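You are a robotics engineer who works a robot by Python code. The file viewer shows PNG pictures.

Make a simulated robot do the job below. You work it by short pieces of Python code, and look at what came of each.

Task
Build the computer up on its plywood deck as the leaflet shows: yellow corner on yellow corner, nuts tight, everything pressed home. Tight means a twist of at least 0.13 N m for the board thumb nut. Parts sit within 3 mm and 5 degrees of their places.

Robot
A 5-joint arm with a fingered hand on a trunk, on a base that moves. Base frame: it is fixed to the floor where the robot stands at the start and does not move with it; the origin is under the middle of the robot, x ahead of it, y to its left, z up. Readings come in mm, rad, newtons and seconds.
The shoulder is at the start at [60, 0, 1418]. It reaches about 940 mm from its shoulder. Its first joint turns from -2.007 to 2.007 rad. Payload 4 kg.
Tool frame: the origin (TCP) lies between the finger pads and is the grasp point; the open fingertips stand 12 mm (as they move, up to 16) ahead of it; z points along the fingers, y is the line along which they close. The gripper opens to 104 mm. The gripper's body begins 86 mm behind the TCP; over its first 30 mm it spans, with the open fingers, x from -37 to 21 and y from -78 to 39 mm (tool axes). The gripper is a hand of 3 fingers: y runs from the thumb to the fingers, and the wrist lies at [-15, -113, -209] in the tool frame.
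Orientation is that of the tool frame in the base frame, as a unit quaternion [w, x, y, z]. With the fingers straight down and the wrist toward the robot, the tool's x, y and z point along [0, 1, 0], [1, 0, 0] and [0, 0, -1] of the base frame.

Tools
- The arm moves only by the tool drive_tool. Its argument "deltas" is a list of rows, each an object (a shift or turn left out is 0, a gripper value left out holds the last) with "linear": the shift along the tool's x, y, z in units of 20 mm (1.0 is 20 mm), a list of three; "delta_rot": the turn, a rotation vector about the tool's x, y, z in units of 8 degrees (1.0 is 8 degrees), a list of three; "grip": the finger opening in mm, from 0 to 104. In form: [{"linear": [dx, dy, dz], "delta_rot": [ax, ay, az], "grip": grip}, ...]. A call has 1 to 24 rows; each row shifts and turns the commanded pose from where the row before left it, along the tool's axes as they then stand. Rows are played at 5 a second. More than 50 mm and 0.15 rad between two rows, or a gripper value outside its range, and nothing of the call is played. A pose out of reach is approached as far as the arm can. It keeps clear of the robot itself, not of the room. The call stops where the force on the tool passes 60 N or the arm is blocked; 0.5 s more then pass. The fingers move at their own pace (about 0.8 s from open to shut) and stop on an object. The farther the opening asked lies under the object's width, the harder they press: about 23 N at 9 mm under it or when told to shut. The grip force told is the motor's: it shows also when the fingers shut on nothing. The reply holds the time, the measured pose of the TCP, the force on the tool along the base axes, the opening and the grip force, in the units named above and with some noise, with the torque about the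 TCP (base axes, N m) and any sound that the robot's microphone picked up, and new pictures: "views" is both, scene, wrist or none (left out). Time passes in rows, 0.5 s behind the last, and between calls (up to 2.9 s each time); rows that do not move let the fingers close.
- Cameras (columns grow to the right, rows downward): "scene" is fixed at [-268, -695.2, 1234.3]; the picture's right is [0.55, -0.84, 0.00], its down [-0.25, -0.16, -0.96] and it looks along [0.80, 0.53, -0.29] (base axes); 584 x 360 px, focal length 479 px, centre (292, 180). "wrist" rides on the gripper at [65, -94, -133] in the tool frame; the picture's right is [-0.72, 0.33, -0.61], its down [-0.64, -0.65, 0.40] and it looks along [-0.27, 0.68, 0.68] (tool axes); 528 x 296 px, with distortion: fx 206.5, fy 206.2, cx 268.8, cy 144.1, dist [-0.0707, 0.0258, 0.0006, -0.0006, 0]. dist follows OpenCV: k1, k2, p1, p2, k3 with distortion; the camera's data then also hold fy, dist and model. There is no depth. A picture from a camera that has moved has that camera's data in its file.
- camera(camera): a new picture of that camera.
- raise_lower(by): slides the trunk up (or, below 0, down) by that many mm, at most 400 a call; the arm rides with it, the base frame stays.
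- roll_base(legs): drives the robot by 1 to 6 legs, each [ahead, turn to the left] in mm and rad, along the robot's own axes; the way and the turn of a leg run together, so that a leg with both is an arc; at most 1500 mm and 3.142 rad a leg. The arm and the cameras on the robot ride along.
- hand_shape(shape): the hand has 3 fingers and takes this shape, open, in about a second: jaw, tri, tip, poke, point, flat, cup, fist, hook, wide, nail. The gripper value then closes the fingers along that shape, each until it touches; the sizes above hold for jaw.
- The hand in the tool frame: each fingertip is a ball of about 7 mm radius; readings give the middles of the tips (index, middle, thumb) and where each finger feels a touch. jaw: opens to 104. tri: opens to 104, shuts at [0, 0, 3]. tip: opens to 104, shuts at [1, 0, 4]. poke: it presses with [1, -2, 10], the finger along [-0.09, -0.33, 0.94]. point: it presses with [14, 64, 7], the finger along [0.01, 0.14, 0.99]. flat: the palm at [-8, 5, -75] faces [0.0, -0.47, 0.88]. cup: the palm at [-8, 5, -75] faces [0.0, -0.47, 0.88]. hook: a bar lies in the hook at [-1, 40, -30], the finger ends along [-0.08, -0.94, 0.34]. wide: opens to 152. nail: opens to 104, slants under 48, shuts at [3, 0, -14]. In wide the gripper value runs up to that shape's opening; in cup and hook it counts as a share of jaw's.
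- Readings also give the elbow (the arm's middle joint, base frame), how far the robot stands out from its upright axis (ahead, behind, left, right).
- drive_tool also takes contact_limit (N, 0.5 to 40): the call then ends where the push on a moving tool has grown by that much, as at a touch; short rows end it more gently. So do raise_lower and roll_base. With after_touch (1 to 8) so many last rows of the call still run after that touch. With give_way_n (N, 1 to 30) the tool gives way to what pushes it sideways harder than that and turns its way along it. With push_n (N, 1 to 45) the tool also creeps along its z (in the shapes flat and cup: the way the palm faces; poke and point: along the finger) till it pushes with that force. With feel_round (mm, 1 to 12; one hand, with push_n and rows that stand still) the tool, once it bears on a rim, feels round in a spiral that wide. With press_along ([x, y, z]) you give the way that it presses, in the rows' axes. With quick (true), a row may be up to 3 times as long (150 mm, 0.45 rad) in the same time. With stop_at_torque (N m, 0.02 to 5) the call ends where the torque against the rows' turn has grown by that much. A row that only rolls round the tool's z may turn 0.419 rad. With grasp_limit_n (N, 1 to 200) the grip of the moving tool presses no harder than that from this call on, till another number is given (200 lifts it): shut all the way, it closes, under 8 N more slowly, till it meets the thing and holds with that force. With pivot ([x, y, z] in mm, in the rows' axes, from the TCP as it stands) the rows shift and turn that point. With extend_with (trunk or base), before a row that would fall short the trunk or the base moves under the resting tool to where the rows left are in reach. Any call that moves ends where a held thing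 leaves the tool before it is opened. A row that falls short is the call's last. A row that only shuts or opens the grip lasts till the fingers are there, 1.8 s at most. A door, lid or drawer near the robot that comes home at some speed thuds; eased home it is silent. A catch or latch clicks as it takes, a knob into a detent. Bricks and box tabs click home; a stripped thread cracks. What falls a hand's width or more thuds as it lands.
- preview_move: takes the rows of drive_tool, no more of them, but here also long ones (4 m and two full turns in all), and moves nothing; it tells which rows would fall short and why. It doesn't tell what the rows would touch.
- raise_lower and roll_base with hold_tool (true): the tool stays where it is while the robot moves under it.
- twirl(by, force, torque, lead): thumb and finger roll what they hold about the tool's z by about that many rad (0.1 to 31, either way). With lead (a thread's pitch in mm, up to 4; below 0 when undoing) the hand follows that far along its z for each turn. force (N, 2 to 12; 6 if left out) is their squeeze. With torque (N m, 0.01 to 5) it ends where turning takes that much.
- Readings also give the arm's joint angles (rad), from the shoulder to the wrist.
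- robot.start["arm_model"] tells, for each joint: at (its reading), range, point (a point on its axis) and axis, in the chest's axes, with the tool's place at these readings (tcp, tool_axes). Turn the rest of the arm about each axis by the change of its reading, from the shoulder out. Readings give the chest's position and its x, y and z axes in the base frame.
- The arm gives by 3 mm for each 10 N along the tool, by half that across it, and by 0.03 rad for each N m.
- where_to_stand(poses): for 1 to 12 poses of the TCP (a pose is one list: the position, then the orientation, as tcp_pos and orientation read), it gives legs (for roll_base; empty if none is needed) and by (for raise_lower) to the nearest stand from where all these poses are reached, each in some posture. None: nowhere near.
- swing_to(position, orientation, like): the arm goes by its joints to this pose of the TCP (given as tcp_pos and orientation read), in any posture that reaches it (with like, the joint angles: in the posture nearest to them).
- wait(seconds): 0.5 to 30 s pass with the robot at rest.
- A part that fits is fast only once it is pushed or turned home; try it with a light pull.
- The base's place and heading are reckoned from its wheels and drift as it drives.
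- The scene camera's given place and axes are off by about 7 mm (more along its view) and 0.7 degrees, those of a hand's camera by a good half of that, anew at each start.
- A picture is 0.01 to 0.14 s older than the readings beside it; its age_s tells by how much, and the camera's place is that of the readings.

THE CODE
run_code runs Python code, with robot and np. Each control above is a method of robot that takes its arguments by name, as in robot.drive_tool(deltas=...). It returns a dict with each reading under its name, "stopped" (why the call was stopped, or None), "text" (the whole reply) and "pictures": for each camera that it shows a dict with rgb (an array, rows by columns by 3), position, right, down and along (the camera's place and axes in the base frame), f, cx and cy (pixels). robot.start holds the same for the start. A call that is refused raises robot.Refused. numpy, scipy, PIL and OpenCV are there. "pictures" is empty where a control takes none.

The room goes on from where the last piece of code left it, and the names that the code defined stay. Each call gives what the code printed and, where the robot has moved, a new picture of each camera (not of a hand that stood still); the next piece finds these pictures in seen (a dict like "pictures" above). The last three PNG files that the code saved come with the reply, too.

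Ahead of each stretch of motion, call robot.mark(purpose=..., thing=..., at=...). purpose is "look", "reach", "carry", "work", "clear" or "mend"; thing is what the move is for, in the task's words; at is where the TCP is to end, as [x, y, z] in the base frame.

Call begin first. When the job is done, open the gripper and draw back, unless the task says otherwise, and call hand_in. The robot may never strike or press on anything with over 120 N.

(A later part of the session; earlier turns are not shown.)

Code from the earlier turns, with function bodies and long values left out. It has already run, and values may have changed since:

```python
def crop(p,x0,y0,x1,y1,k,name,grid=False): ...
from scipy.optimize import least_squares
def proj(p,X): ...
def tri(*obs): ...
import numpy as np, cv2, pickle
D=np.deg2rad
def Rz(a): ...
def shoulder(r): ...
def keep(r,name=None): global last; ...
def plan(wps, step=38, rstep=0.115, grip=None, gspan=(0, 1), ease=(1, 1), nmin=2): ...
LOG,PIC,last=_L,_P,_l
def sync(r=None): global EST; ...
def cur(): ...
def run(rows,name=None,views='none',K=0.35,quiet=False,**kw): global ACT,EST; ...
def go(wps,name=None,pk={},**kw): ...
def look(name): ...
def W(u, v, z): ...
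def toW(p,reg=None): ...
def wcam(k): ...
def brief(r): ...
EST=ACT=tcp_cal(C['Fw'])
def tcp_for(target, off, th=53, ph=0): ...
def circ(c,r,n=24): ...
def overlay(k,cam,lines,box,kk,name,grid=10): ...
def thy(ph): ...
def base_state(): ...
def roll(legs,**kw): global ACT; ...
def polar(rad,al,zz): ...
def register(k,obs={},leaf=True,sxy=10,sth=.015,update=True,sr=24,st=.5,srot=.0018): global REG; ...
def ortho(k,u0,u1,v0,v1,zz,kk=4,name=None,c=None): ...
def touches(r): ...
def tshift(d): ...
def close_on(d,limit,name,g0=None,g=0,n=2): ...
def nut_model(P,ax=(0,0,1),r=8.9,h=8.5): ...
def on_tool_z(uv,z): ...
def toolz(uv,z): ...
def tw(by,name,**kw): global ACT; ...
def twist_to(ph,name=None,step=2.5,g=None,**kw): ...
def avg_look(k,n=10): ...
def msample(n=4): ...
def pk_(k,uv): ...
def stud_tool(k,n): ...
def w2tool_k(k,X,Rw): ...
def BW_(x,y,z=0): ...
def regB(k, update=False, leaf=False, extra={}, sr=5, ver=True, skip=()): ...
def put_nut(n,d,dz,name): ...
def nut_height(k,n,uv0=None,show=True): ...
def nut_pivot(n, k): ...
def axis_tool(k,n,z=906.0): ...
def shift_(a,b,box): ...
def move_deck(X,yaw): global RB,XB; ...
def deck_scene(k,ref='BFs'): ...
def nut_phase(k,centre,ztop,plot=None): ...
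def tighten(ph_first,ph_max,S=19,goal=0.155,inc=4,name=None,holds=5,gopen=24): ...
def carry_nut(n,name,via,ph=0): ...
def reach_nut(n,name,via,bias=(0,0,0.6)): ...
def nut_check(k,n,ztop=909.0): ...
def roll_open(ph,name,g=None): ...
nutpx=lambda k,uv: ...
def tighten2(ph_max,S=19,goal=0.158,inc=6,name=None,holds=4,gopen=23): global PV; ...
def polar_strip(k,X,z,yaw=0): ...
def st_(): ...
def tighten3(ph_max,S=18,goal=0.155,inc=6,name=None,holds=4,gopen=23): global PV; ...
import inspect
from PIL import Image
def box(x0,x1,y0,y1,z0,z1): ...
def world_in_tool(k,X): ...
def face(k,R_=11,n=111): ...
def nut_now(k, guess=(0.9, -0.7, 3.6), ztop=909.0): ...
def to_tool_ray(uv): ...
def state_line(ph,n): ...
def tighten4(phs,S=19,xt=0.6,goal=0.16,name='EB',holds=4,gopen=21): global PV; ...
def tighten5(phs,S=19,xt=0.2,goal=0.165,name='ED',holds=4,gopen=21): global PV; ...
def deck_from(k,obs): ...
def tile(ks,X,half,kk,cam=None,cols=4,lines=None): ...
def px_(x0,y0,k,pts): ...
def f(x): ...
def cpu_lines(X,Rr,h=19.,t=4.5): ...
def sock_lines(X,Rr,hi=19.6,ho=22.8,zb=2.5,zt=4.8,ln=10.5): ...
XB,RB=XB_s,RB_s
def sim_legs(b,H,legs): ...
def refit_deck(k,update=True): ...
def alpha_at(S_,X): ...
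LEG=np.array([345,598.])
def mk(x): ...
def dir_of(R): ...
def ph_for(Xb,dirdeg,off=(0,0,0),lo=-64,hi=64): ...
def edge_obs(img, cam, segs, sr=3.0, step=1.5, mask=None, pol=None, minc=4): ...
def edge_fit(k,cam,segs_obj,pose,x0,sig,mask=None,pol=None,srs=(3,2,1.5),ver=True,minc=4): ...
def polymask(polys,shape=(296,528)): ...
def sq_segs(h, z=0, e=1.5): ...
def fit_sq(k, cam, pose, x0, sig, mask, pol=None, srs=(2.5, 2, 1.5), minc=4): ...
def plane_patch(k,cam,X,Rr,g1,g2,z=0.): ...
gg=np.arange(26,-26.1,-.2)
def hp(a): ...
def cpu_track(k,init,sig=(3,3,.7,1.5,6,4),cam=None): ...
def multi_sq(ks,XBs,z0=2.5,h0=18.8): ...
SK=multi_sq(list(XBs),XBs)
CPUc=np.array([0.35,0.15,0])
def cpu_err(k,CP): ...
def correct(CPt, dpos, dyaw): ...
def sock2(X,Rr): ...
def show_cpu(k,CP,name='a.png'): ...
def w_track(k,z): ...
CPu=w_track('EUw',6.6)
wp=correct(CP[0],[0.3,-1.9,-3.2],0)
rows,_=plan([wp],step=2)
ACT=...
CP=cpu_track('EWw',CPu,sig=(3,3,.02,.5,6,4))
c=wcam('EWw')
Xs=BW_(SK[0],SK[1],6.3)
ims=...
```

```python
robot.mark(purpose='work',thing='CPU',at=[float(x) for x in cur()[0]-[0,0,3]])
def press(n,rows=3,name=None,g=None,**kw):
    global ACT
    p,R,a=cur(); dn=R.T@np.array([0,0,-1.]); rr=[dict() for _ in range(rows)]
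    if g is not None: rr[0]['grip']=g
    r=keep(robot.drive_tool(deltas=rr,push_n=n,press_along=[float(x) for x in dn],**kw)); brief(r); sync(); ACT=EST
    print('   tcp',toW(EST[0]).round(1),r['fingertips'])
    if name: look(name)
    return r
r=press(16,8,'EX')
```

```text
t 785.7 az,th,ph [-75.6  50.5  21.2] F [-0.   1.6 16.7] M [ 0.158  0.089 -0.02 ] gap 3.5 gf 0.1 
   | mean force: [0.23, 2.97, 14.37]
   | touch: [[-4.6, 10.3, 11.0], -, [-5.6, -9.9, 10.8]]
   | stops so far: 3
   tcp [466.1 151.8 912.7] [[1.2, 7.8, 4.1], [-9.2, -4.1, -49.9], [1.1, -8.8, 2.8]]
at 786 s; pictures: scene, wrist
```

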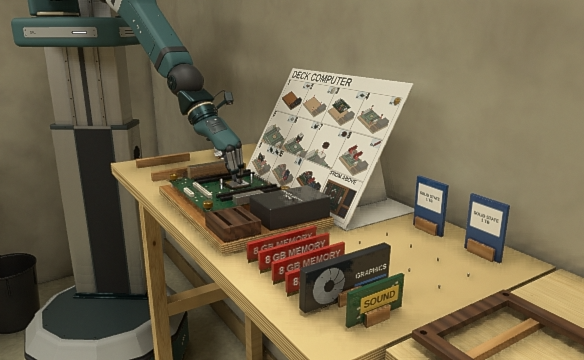

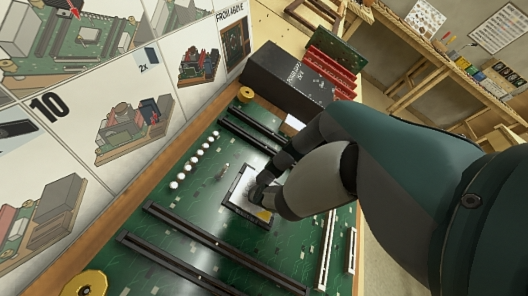

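```python
r=press(28,7)
p,R,a=cur(); shW=toW(shoulder(last))
robot.mark(purpose='clear',thing='CPU',at=[float(x) for x in polar(470,-62,1060)])
th_,ph_=np.rad2deg(a[1:])
go([(p+[0,0,15],th_,ph_),(p+[0,0,62]+.1*np.r_[(shoulder(last)-p)[:2],0],th_,15)],'EY',pk=dict(step=25))
avg_look('EYw'); regB('EYw'); c=wcam('EYw')
uv=proj(c,Xs); overlay('EYw',c,sock2(XB,RB)+[(l,1) for l in cpu_lines(Xs,RB,19.9,4.6)[:1]],(int(uv[0])-40,int(uv[1])-35,int(uv[0])+40,int(uv[1])+35),12,'a.png')
```

```text
t 787.4 az,th,ph [-75.6  50.4  21.2] F [-1.5 -0.6 28.8] M [0.339 0.046 0.02 ] gap 5.1 gf 0.1 
   | mean force: [-0.39, 1.42, 26.76]
   | touch: [-, -, [-5.1, -11.3, 11.7]]
   | stops so far: 3
   tcp [466.1 150.2 912.7] [[1.6, 11.4, 3.9], [-9.0, -3.5, -46.9], [0.8, -10.1, 3.0]]
t 789.2 az,th,ph [-75.5  50.7  15.1] F [ 0.3 -0.6 -0.3] M [-0.005 -0.013  0.   ] gap 5.5 gf 0.0 
   | stops so far: 3
   rows 6 est [445.2 223.6 969.2] meas-cmd [  1.4   2.4 -15.9] [ 0.28 -0.05 -0.01] tips [[0.6, 10.6, 3.6], [-9.0, -3.5, -46.9], [0.8, -11.4, 2.8]]
regB few 2
regB 3 of 2 reg EYw leaf 0 drift [1.7 0.5] -0.15 extra [ 0.54 -0.53 -0.84] [-0.3 -0.1  0. ] rms 0.32    tcp [443.1 226.8 969.2] shoulder [ 254.1  871.6 1357.4] H -125.08
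at 789 s; pictures: scene, wrist, a.png
```

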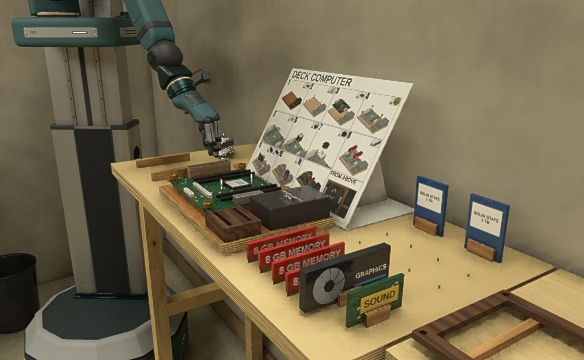

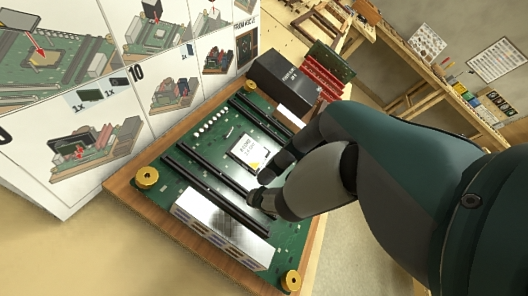

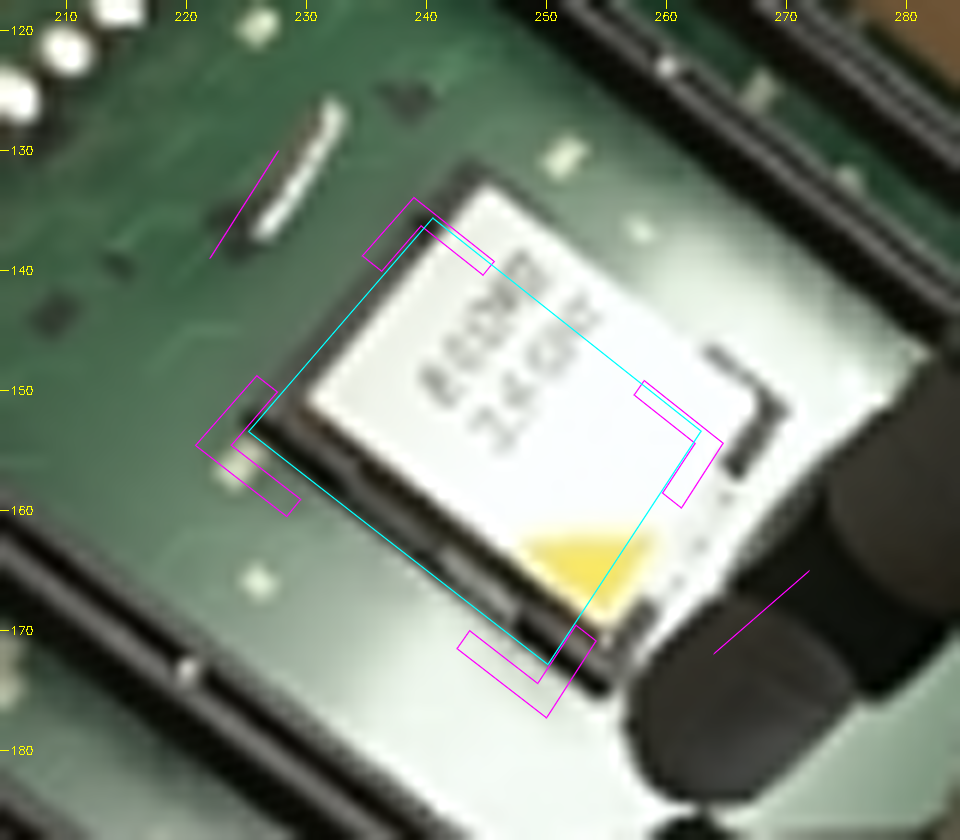

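```python
sync(); ACT=EST; look('EY'); avg_look('EYw'); regB('EYw',update=True); c=wcam('EYw')
uv=proj(c,Xs); overlay('EYw',c,sock2(XB,RB)+[(l,1) for l in cpu_lines(Xs,RB,19.9,4.6)[:1]],(int(uv[0])-40,int(uv[1])-35,int(uv[0])+40,int(uv[1])+35),12,'a.png')
cpu_err('EYw',w_track('EYw',6.3))
Image.fromarray(tile(['BEw','AIw','AJw','DUw','EGw','CEw','DKw','ADw'],[605,512,895],60,3,cols=4)).save('b.png')
```

```text
regB 16 of 17 reg EYw leaf 0 drift [ 0.  -0.1] -0.0 extra [ 0.14 -0.14 -0.2 ] [ 0.  -0.1  0.1] rms 0.08    tcp [445.9 225.8 958.8] shoulder [ 255.5  872.7 1357.4] H -125.22
EYw shift [ 0.15  0.1   0.    0.01 -0.02 -0.45] rms 0.3
cpu top centre rel socket [0.15 0.1  6.3 ] ang [ 0.01 -0.02 -0.45]
at 789 s; pictures: a.png, b.png
```

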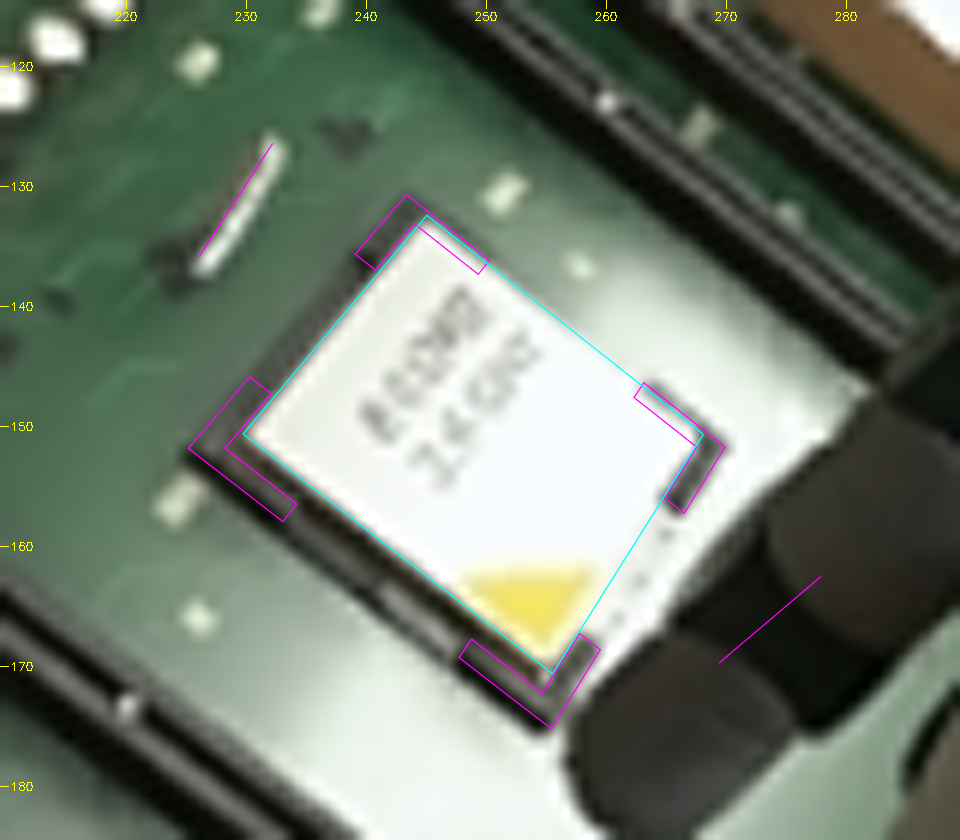

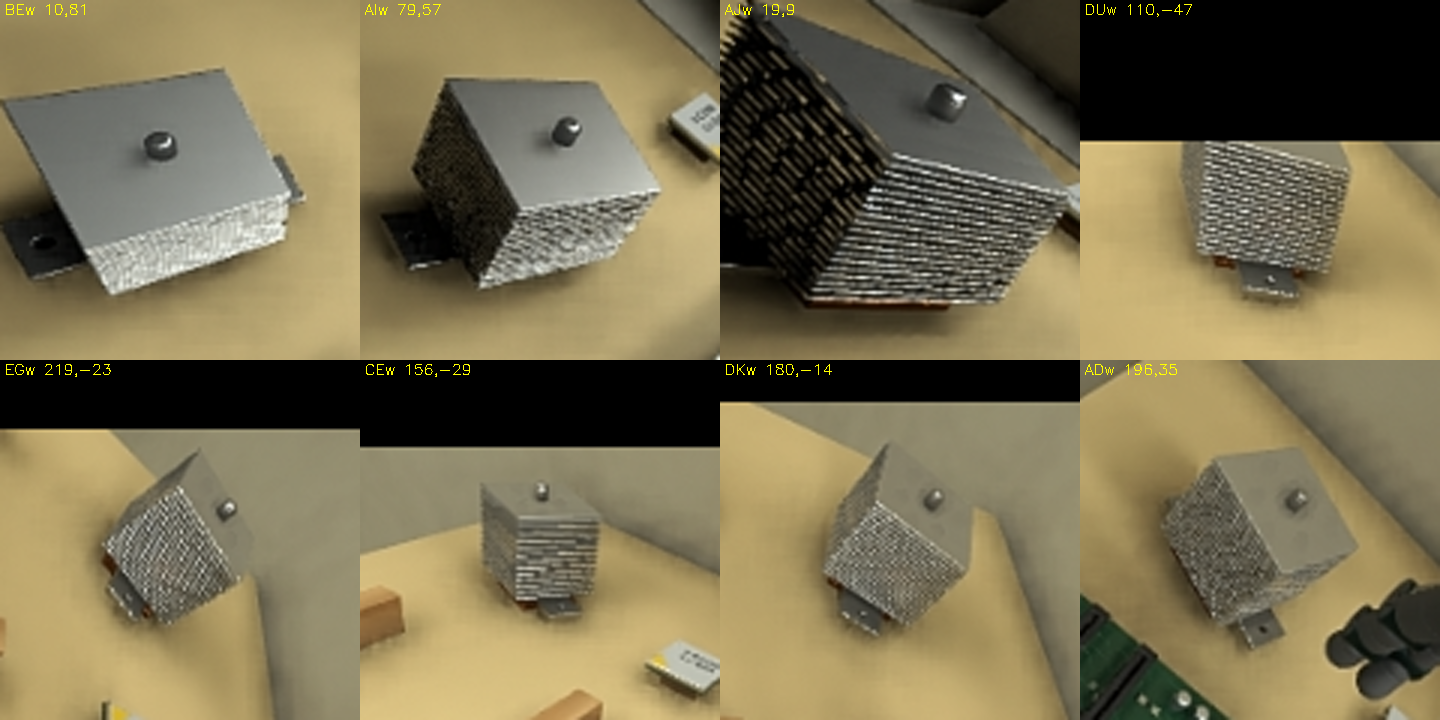

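```python
Image.fromarray(tile(['BEw','AIw'],[603,514,893],62,6,cols=2)).save('a.png')
Image.fromarray(tile(['ADw','CEw','DUw','EGw','DKw','DZw'],[600,503,890],42,6,cols=3)).save('b.png')
```

```text
at 789 s; pictures: a.png, b.png
```

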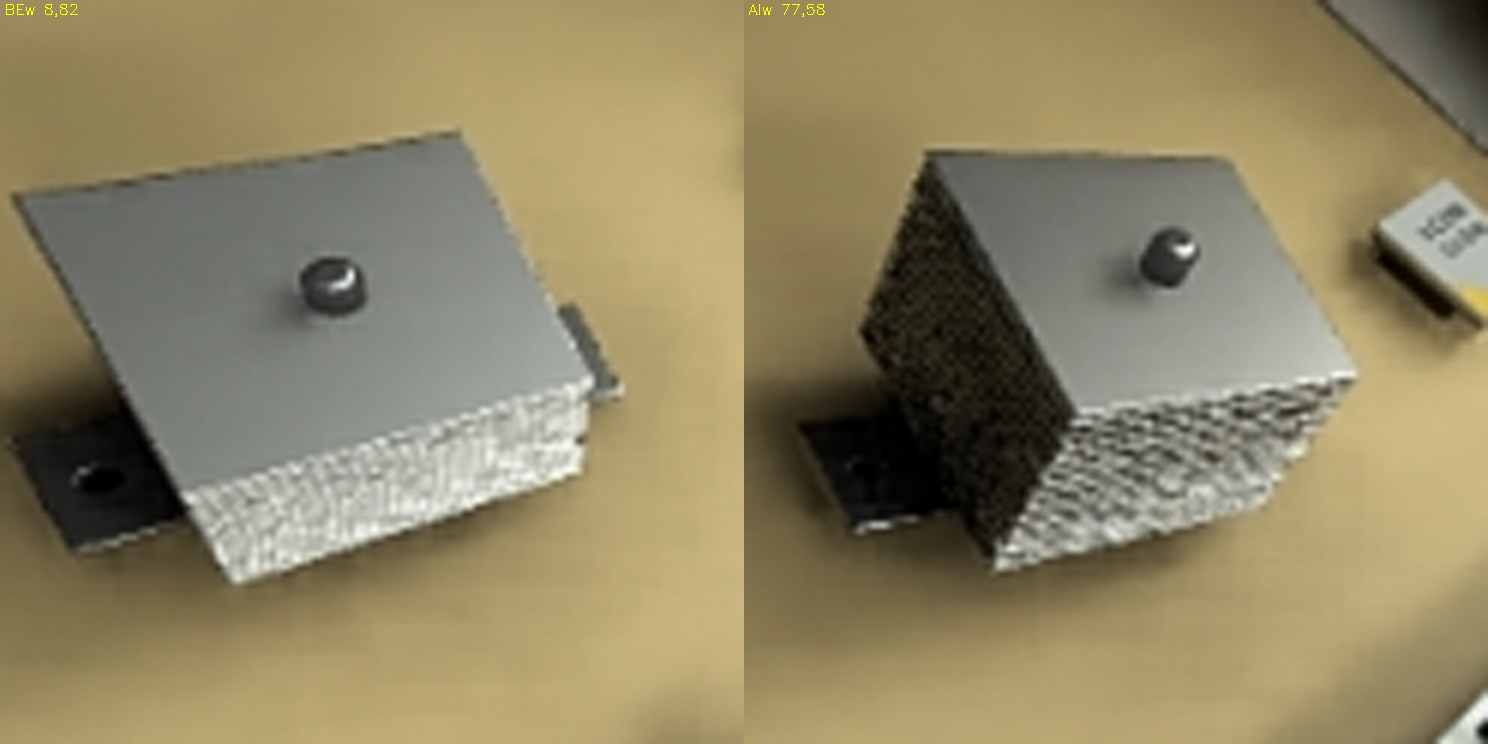

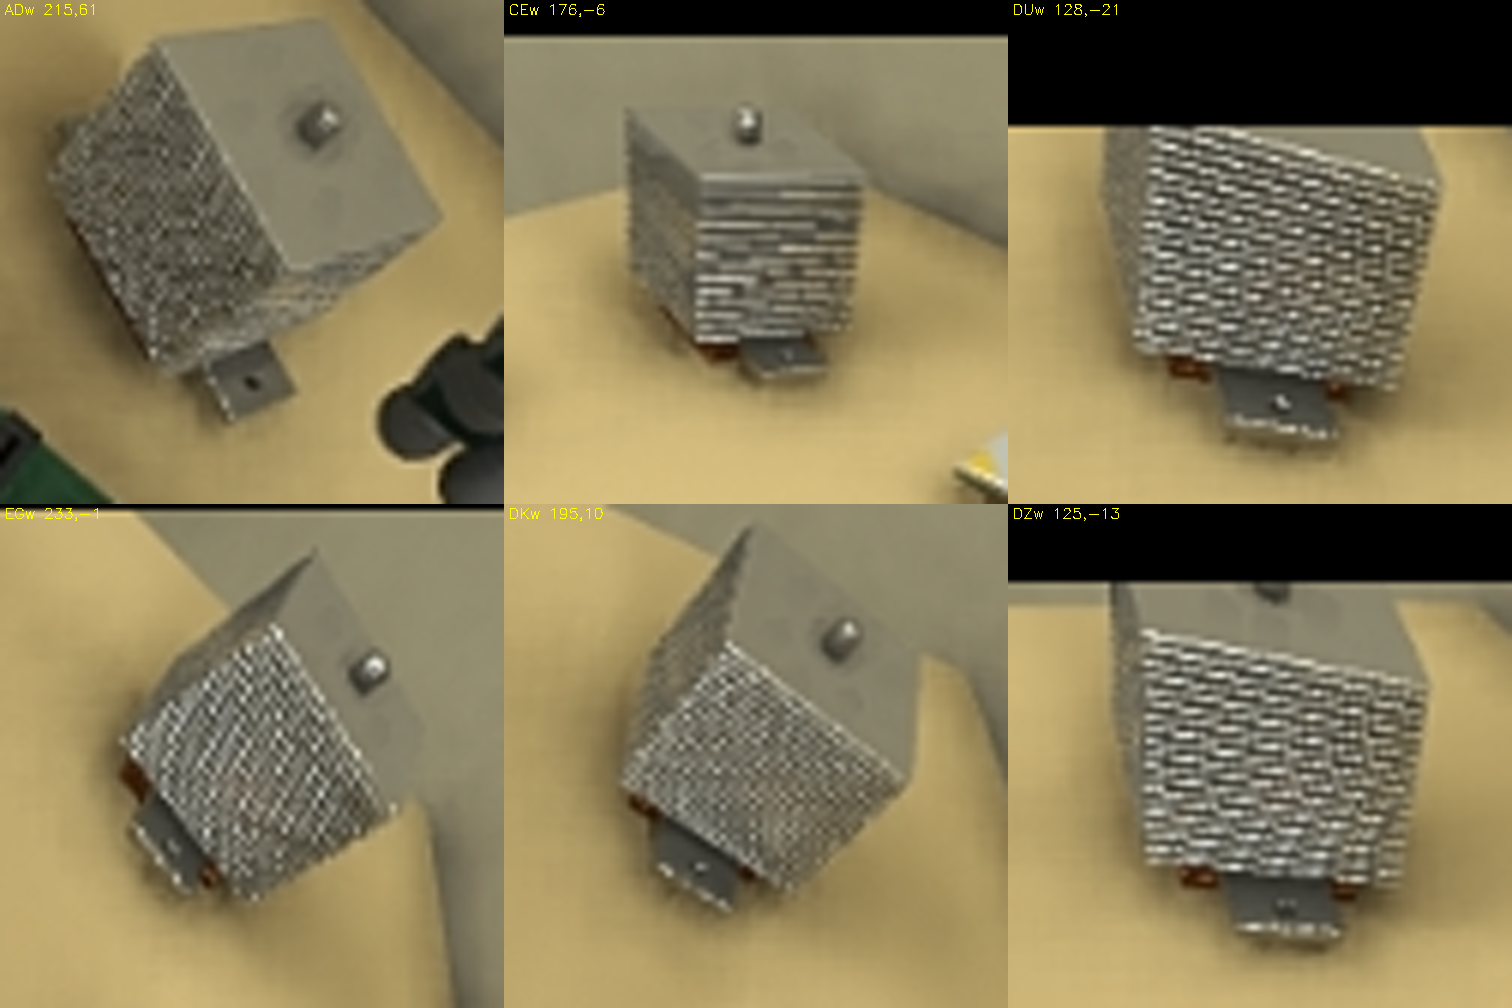

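```python
SO={'BEw':((8,82,0,0),{'T+-':(14,196),'T--':(461,131),'T-+':(594,378),'T++':(184,494),'F++':(236,584),'F-+':(582,472),'B+-':(10,440),'B++':(78,549),'H+0':(99,478),'B--':(577,303),'B-+':(622,387),'P00':(330,274)}),
'AIw':((77,58,744,0),{'T+-':(927,151),'T--':(1226,158),'T-+':(1357,373),'T++':(1076,412),'F++':(993,571),'F-+':(1263,503),'F+-':(860,332),'B+-':(797,423),'B++':(855,527),'P00':(1177,242)}),
'ADw':((215,61,0,0),{'T++':(156,42),'T+-':(323,18),'T--':(443,216),'T-+':(288,272),'F++':(50,180),'F-+':(160,375),'B-+':(231,419),'B--':(297,390),'H-0':(252,383),'P00':(327,115)}),
'CEw':((176,-6,504,0),{'T++':(625,108),'T-+':(700,175),'T--':(866,175),'F-+':(696,342),'F--':(850,330),'B-+':(757,374),'B--':(828,368),'H-0':(786,355),'P00':(749,112)}),
'DUw':((128,-21,1008,0),{'T--':(1443,184),'F-+':(1135,350),'F--':(1398,390),'B-+':(1226,420),'B--':(1338,433),'H-0':(1280,403)}),
'EGw':((233,-1,0,504),{'T++':(316,548),'T-+':(273,624),'T--':(398,808),'F-+':(120,738),'F--':(254,905),'B-+':(135,824),'B--':(188,888),'P00':(375,664)}),
'DKw':((195,10,504,504),{'T++':(751,522),'T-+':(728,644),'T--':(907,784),'F-+':(620,785),'F--':(785,893),'B-+':(658,863),'B--':(732,907),'H-0':(698,866),'P00':(848,628)})}
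def sink_pt(n,q):
    a,b,H_,zf,t,w,zt,hx,hp_=q; sx={'+':1,'-':-1,'0':0}[n[1]]; sy={'+':1,'-':-1,'0':0}[n[2]]
    return np.array({'T':(sx*a,sy*b,H_),'F':(sx*a,sy*b,zf),'B':(sx*t,sy*w,zt),'H':(sx*hx,0,zt),'P':(0,0,hp_)}[n[0]],float)
def f(x):
    o=[]
    for i,(k,((x0,y0,ox,oy),ob)) in enumerate(SO.items()):
        P=np.array([sink_pt(n,x[3:12]) for n in ob])@Rz(D(x[2])).T+np.r_[x[:2],859.3]+x[12+3*i:15+3*i]
        U_=np.array(px_(x0,y0,6,[(a-ox,b-oy) for a,b in ob.values()]))
        o+=[(proj(wcam(k),P)-U_).ravel()/.4,x[12+3*i:15+3*i]/[2,2,.7]]
    return np.concatenate(o)
s=least_squares(f,np.r_[605,512,66.4,27,27,62,12,45,12,8,36,69,np.zeros(21)],loss='soft_l1'); x=s.x
print(x[:3].round(2),dict(zip('a b H zf t w zt hx hp'.split(),x[3:12].round(2))),x[12:].reshape(-1,3).round(1),np.median(abs(s.fun)))
SQ=x[3:12].copy(); SINK0=x[:3].copy()
im=np.clip(plane_patch('BEw',wcam('BEw'),np.r_[x[:2],859.3]+x[12:15],Rz(D(x[2])),np.arange(50,24,-.1),np.arange(15,-15,-.1),z=SQ[6])*3,0,255).astype(np.uint8)
im=cv2.resize(im,None,fx=3,fy=3,interpolation=cv2.INTER_CUBIC)
for r_ in (2,2.5,3): cv2.circle(im,(450,int((50-SQ[7])*30)),int(r_*30),(255,0,255),1)
Image.fromarray(im).save('a.png')
ks=['BJw','BKw','CPw','CVw','EJw','ESw','EWw','EYw']
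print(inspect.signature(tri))
Image.fromarray(tile(['ESw','EYw','EJw','EKw'],BW_(58,0,10),14,12,cols=4,lines=[np.array([BW_(58,0,0),BW_(58,0,21.3)]),circ(BW_(58,0,21.3),1.5)])).save('b.png')
```

```text
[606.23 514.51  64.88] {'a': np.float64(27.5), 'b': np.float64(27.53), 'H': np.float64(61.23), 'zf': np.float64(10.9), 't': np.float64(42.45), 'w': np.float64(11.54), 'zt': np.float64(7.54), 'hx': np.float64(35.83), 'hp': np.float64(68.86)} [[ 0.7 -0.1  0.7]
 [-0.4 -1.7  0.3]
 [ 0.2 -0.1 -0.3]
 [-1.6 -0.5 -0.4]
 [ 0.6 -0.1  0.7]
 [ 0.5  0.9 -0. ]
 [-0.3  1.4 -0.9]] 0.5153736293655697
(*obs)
at 789 s; pictures: a.png, b.png
```

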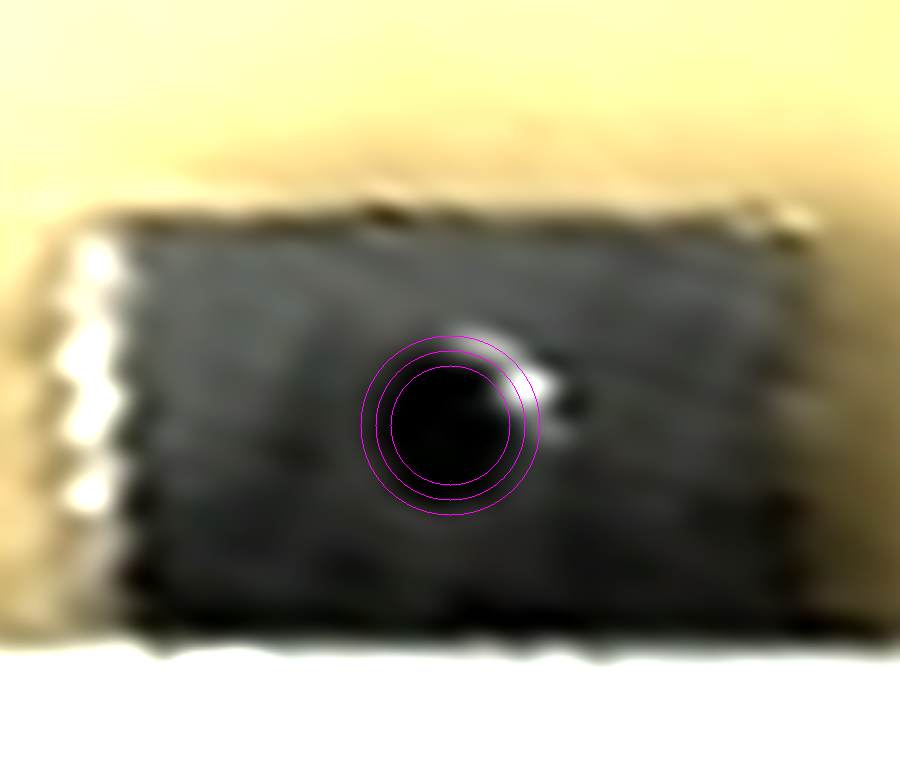

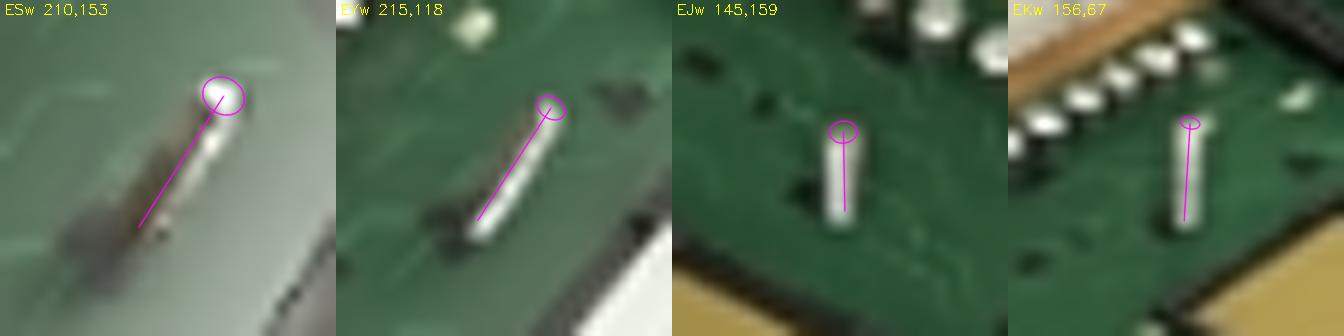

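```python
ims=[]
for k in ['Qw','EKw','BEw','AHw','AIw','BFw']:
    try:
        im=ortho(k,-1300,500,-900,1300,0,0.24).copy()
    except Exception as e: print(k,e); continue
    def P2(u,v): return (int((1300-v)*.24),int((500-u)*.24))
    for b in [(-119,531),(10,133),(0,700)]: cv2.circle(im,P2(*b),int(286*.24),(255,0,255),1)
    cv2.putText(im,k,(4,16),0,.6,(255,255,0),1); ims.append(im)
Image.fromarray(np.vstack([np.hstack(ims[:3]),np.hstack(ims[3:6])])).save('a.png')
```

```text
at 789 s; pictures: a.png
```

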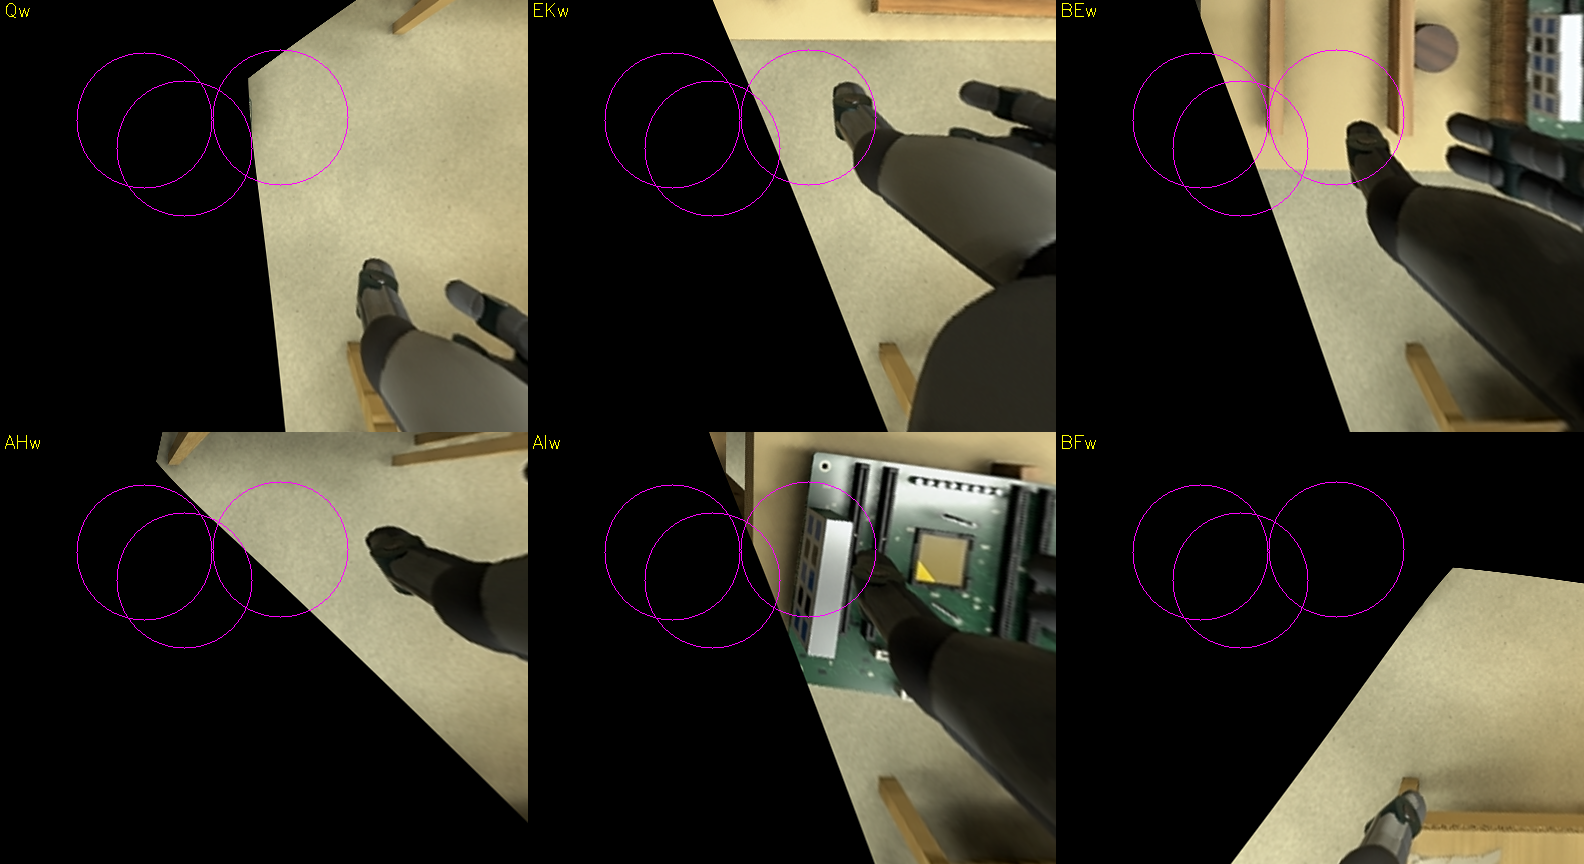

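```python
p,R,a=cur(); shW=toW(shoulder(last))
robot.mark(purpose='reach',thing='heat sink',at=[float(x) for x in W(606,514.5,915)])
wps=[(polar(560,-62,1020),53,-5),(polar(450,-41,1040),thy(-32),-32)]
rows,poses=plan(wps,grip=72,gspan=(.1,.8))
print(robot.preview_move(deltas=rows)['text'])
run(rows,'EZ',grasp_limit_n=20)
b0,H0=base_state(); print(b0,np.rad2deg(H0))
def mk(x): return [[0,D(-172)-H0],[x[0],D(82)],[x[1],0],[100,D(21)],[x[2],0]]
def f(x):
    P,H=sim_legs(b0,H0,mk(x)); return np.r_[P[-1]-[100,144.5],(P[80][0]+5)]
s=least_squares(f,[450,150,250]); legs=mk(s.x); print(np.round(legs,3))
P,H=sim_legs(b0,H0,legs); print(P[-1],np.rad2deg(H),'leg clearance',np.linalg.norm(P[41:]-LEG,axis=1).min(),np.linalg.norm(P[41:]-[350,560],axis=1).min(),P[80])
```

```text
every row is in reach
fingertips at the last pose, as now bent (base frame): [[791.0, 292.0, 1036.0], [786.0, 307.0, 1088.0], [775.0, 305.0, 1038.0]]
t 792.3 az,th,ph [-40.3  48.5 -32.3] F [ 0.1 -0.5 -0.1] M [ 0.026 -0.011  0.05 ] gap 74.7 gf 0.2 
   | stops so far: 3
   rows 14 est [ 594.9  577.5 1040.1] meas-cmd [-0.7  0.1  0.3] [-0.1   0.1   0.12] tips [[0.7, 42.9, 3.5], [-9.0, -3.5, -46.9], [0.2, -43.9, 3.6]]
[290.224 921.895] -125.21846532866174
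[[  0.     -0.816]
 [490.799   1.431]
 [113.677   0.   ]
 [100.      0.367]
 [242.427   0.   ]]
[100.  144.5] -68.99999999999983 leg clearance 328.84564439588394 355.00029389104765 [ -5.    582.279]
at 792 s; pictures: scene, wrist
```

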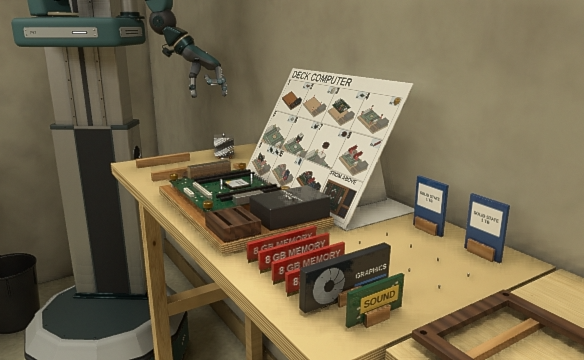

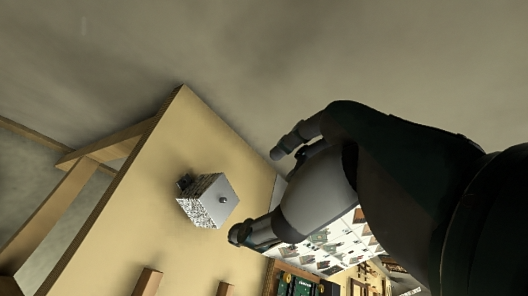

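```python
roll(legs); look('FA')
register('FAw',sxy=20,sth=.03); regB('FAw')
print(base_state()[0],np.rad2deg(base_state()[1]))
```

```text
t 802.0 az,th,ph [ 16.9  48.6 -32. ] F [ 0.1 -0.6 -0.2] M [-0.021  0.024  0.01 ] gap 74.7 gf 0.0 
   | stops so far: 3
   | cut short: leg 2
   base [107.9 144.8] H -68.03 shoulder [ 130.1   89.1 1358.2] tcp [ 562.8  214.7 1040.4] [286.0, 286.0, 501.0, 326.0]
reg FAw leaf 22 drift [1.5 3.6] 0.43 extra [-0.84  0.08  0.34] [-0.4  0.8 -0.9] rms 0.06 []
   tcp [ 561.9  207.7 1040.4] shoulder [ 128.3   85.4 1358.2] H -68.46
regB 11 of 11 reg FAw leaf 0 drift [ 0. -0.] 0.0 extra [-0.09  0.01  0.06] [-0.   0.  -0.1] rms 0.11    tcp [ 561.1  207.8 1040.4] shoulder [ 128.3   85.4 1358.2] H -68.46
[106.417 141.251] -68.45854654385201
at 802 s; pictures: scene, wrist
```

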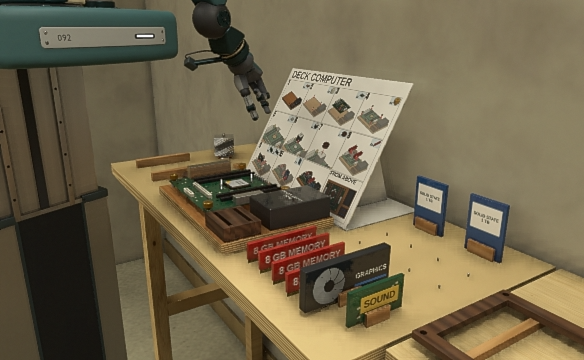

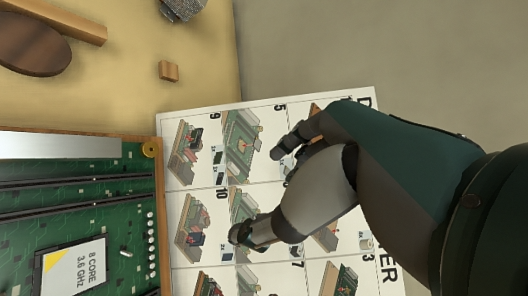

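```python
OFFS=np.array([0,-0.5,3.6]); Xg=W(606.2,514.5,909.5); ph=ph_for(Xg,64.9,OFFS); tg=tcp_for(Xg,OFFS,thy(ph),ph); print(ph)
rows,poses=plan([(W(590,420,1005),thy(ph),ph),(tg+[0,0,36],thy(ph),ph)],step=36)
print(robot.preview_move(deltas=rows)['text'])
run(rows,'FB'); print(last['joint angles'])
def sink_lines(X,Rr):
    a,b,H_,zf,t,w,zt,hx,hp_=SQ
    L=box(-a,a,-b,b,zf,H_)+[box(-t,t,-w,w,0,zt)[0],circ(np.array([36,0,zt]),2.5),circ(np.array([-36,0,zt]),2.5),circ(np.array([0,0,hp_]),3.3)]
    return [X+l@Rr.T for l in L]
avg_look('FBw'); overlay('FBw',wcam('FBw'),sink_lines(np.r_[606.2,514.5,859.3],Rz(D(64.9))),(150,130,300,270),6,'a.png')
```

```text
-28.694765874883778
every row is in reach
fingertips at the last pose, as now bent (base frame): [[804.0, 273.0, 945.0], [764.0, 247.0, 996.0], [739.0, 215.0, 946.0]]
t 804.7 az,th,ph [ 42.4  49.1 -28.9] F [-0.1  0.1  0.2] M [-0.035  0.007 -0.02 ] gap 74.7 gf 0.1 
   | stops so far: 3
   rows 11 est [605.4 515.8 948.9] meas-cmd [ 0.   1.1 -0.1] [ 0.08 -0.18  0.17] tips [[0.7, 42.9, 3.5], [-9.0, -3.5, -46.9], [0.2, -43.9, 3.6]]
[-1.934, 1.176, 0.0, 1.51, 0.0, -0.257, -0.504]
at 805 s; pictures: scene, wrist, a.png
```

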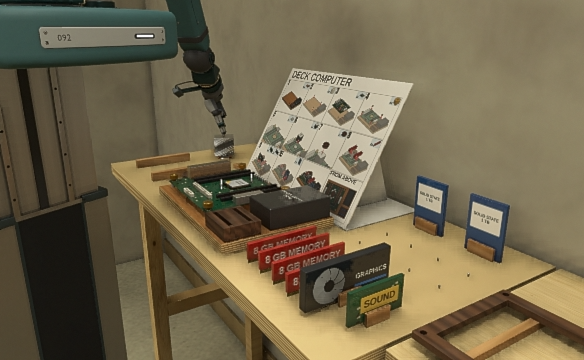

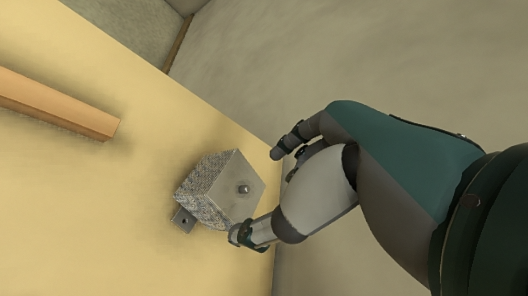

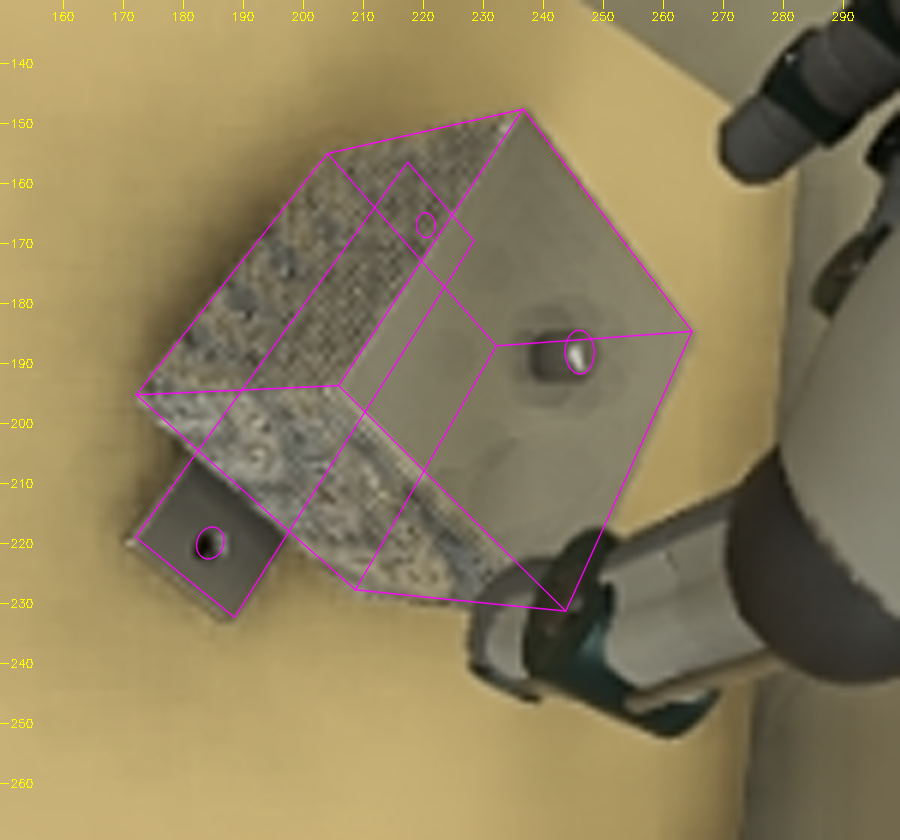

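```python
A_=np.array
a_,b_,H_,zf,t_,w_,zt,hx,hp_=SQ
SSEG=[(A_([a_,b_-2,H_]),A_([a_,-b_+2,H_])),(A_([a_-2,-b_,H_]),A_([-a_+12,-b_,H_])),(A_([a_,b_,H_-2]),A_([a_,b_,zf+2])),(A_([a_-2,b_,zf]),A_([-a_+2,b_,zf])),(A_([-a_,-b_,zf+2]),A_([-a_,-b_,zf+22]))]
c=wcam('FBw')
x=edge_fit('FBw',c,SSEG,lambda x:(np.r_[x[:2],859.3],Rz(D(x[2]))),[606.2,514.5,64.9],[3,3,3]); print(x)
p,R,a=cur(); Xg=p+R@world_in_tool('FBw',np.r_[x[:2],909.5]); ph=ph_for(Xg,x[2],OFFS); tg=tcp_for(Xg,OFFS,thy(ph),ph); print(ph); SINK1=x.copy()
go([(tg,thy(ph),ph)],'FC',pk=dict(step=14,grip=67,gspan=(.3,1)))
avg_look('FCw'); overlay('FCw',wcam('FCw'),sink_lines(np.r_[x[:2],859.3],Rz(D(x[2]))),(170,115,320,255),6,'a.png')
```

```text
edge fit 90 med 0.28 [(0, 28, 0.05), (1, 21, 0.23), (2, 18, 0.06), (3, 19, -0.67), (4, 4, -0.63)]
[607.367 514.66   63.843]
-27.530176377549633
t 806.1 az,th,ph [ 42.2  49.5 -27.6] F [0.  0.2 0.4] M [0.001 0.022 0.   ] gap 68.0 gf 0.1 
   | stops so far: 3
   rows 5 est [606.4 516.  912.8] meas-cmd [-0.7  1.3 -0.4] [ 0.11 -0.09  0.04] tips [[0.8, 40.5, 3.5], [-7.9, -3.9, -46.7], [-0.4, -41.9, 2.1]]
at 806 s; pictures: scene, wrist, a.png
```

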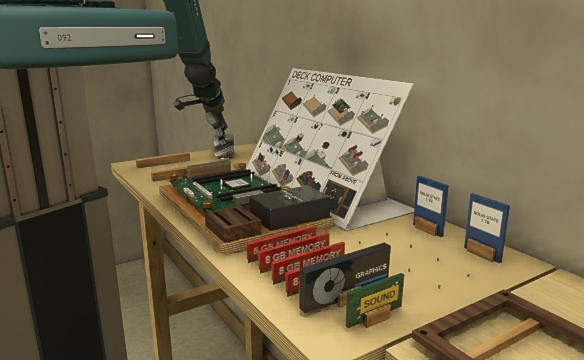

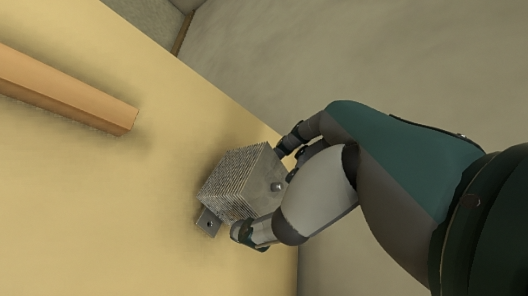

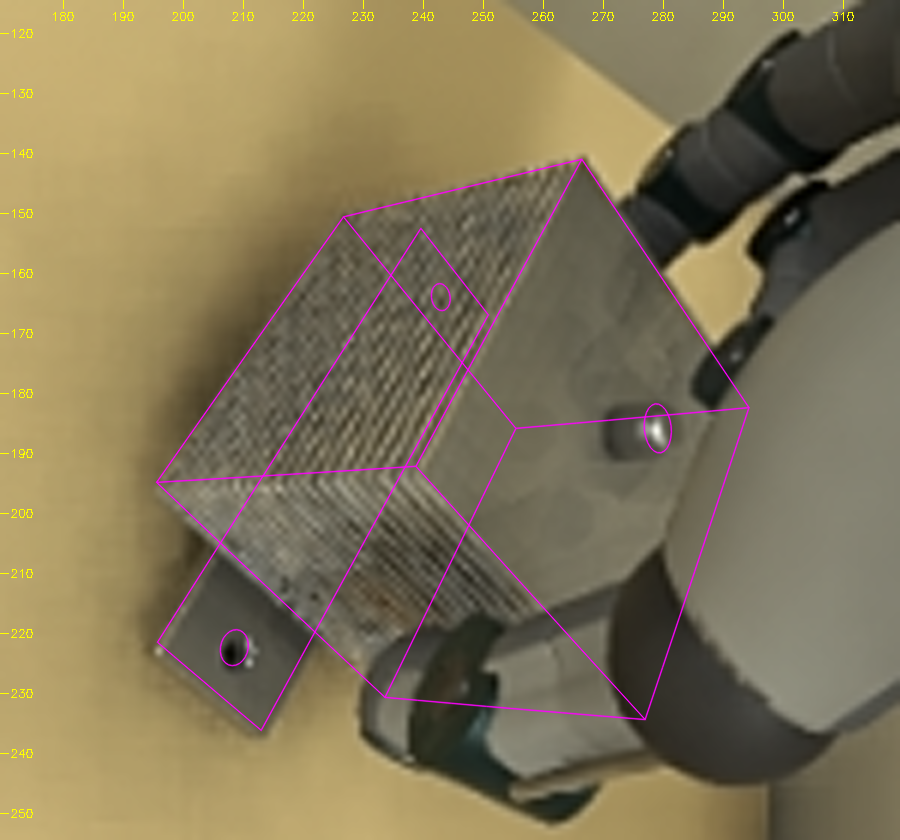

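```python
print(w2tool_k('FCw',np.r_[607,514.5,909.5],Rz(D(64.8)))[0])
r=close_on([0,-0.5,0],15,'FD',n=1); print(touches(last))
avg_look('FDw'); crop(PIC['FDw'],185,130,305,245,9,'a.png')
```

```text
[-0.187 -1.116  3.499]
t 808.0 az,th,ph [ 42.3  49.5 -27.6] F [0.1 0.  0.3] M [-0.03  0.02  0.  ] gap 49.8 gf 15.2 
   | mean force: [0.11, 0.23, 0.0]
   | touch: [[0.5, 25.5, 4.0], -, [-0.2, -30.3, 3.1]]
   | stops so far: 3
   rows 3 est [606.1 516.1 912.6] meas-cmd [-0.2  1.5 -0.6] [ 0.06 -0.09  0.06] tips [[0.1, 30.5, 3.9], [-9.5, -3.5, -54.0], [-0.6, -34.5, 3.1]]
[[0.5, 25.5, 4.0], None, [-0.2, -30.3, 3.1]]
at 808 s; pictures: scene, wrist, a.png
```

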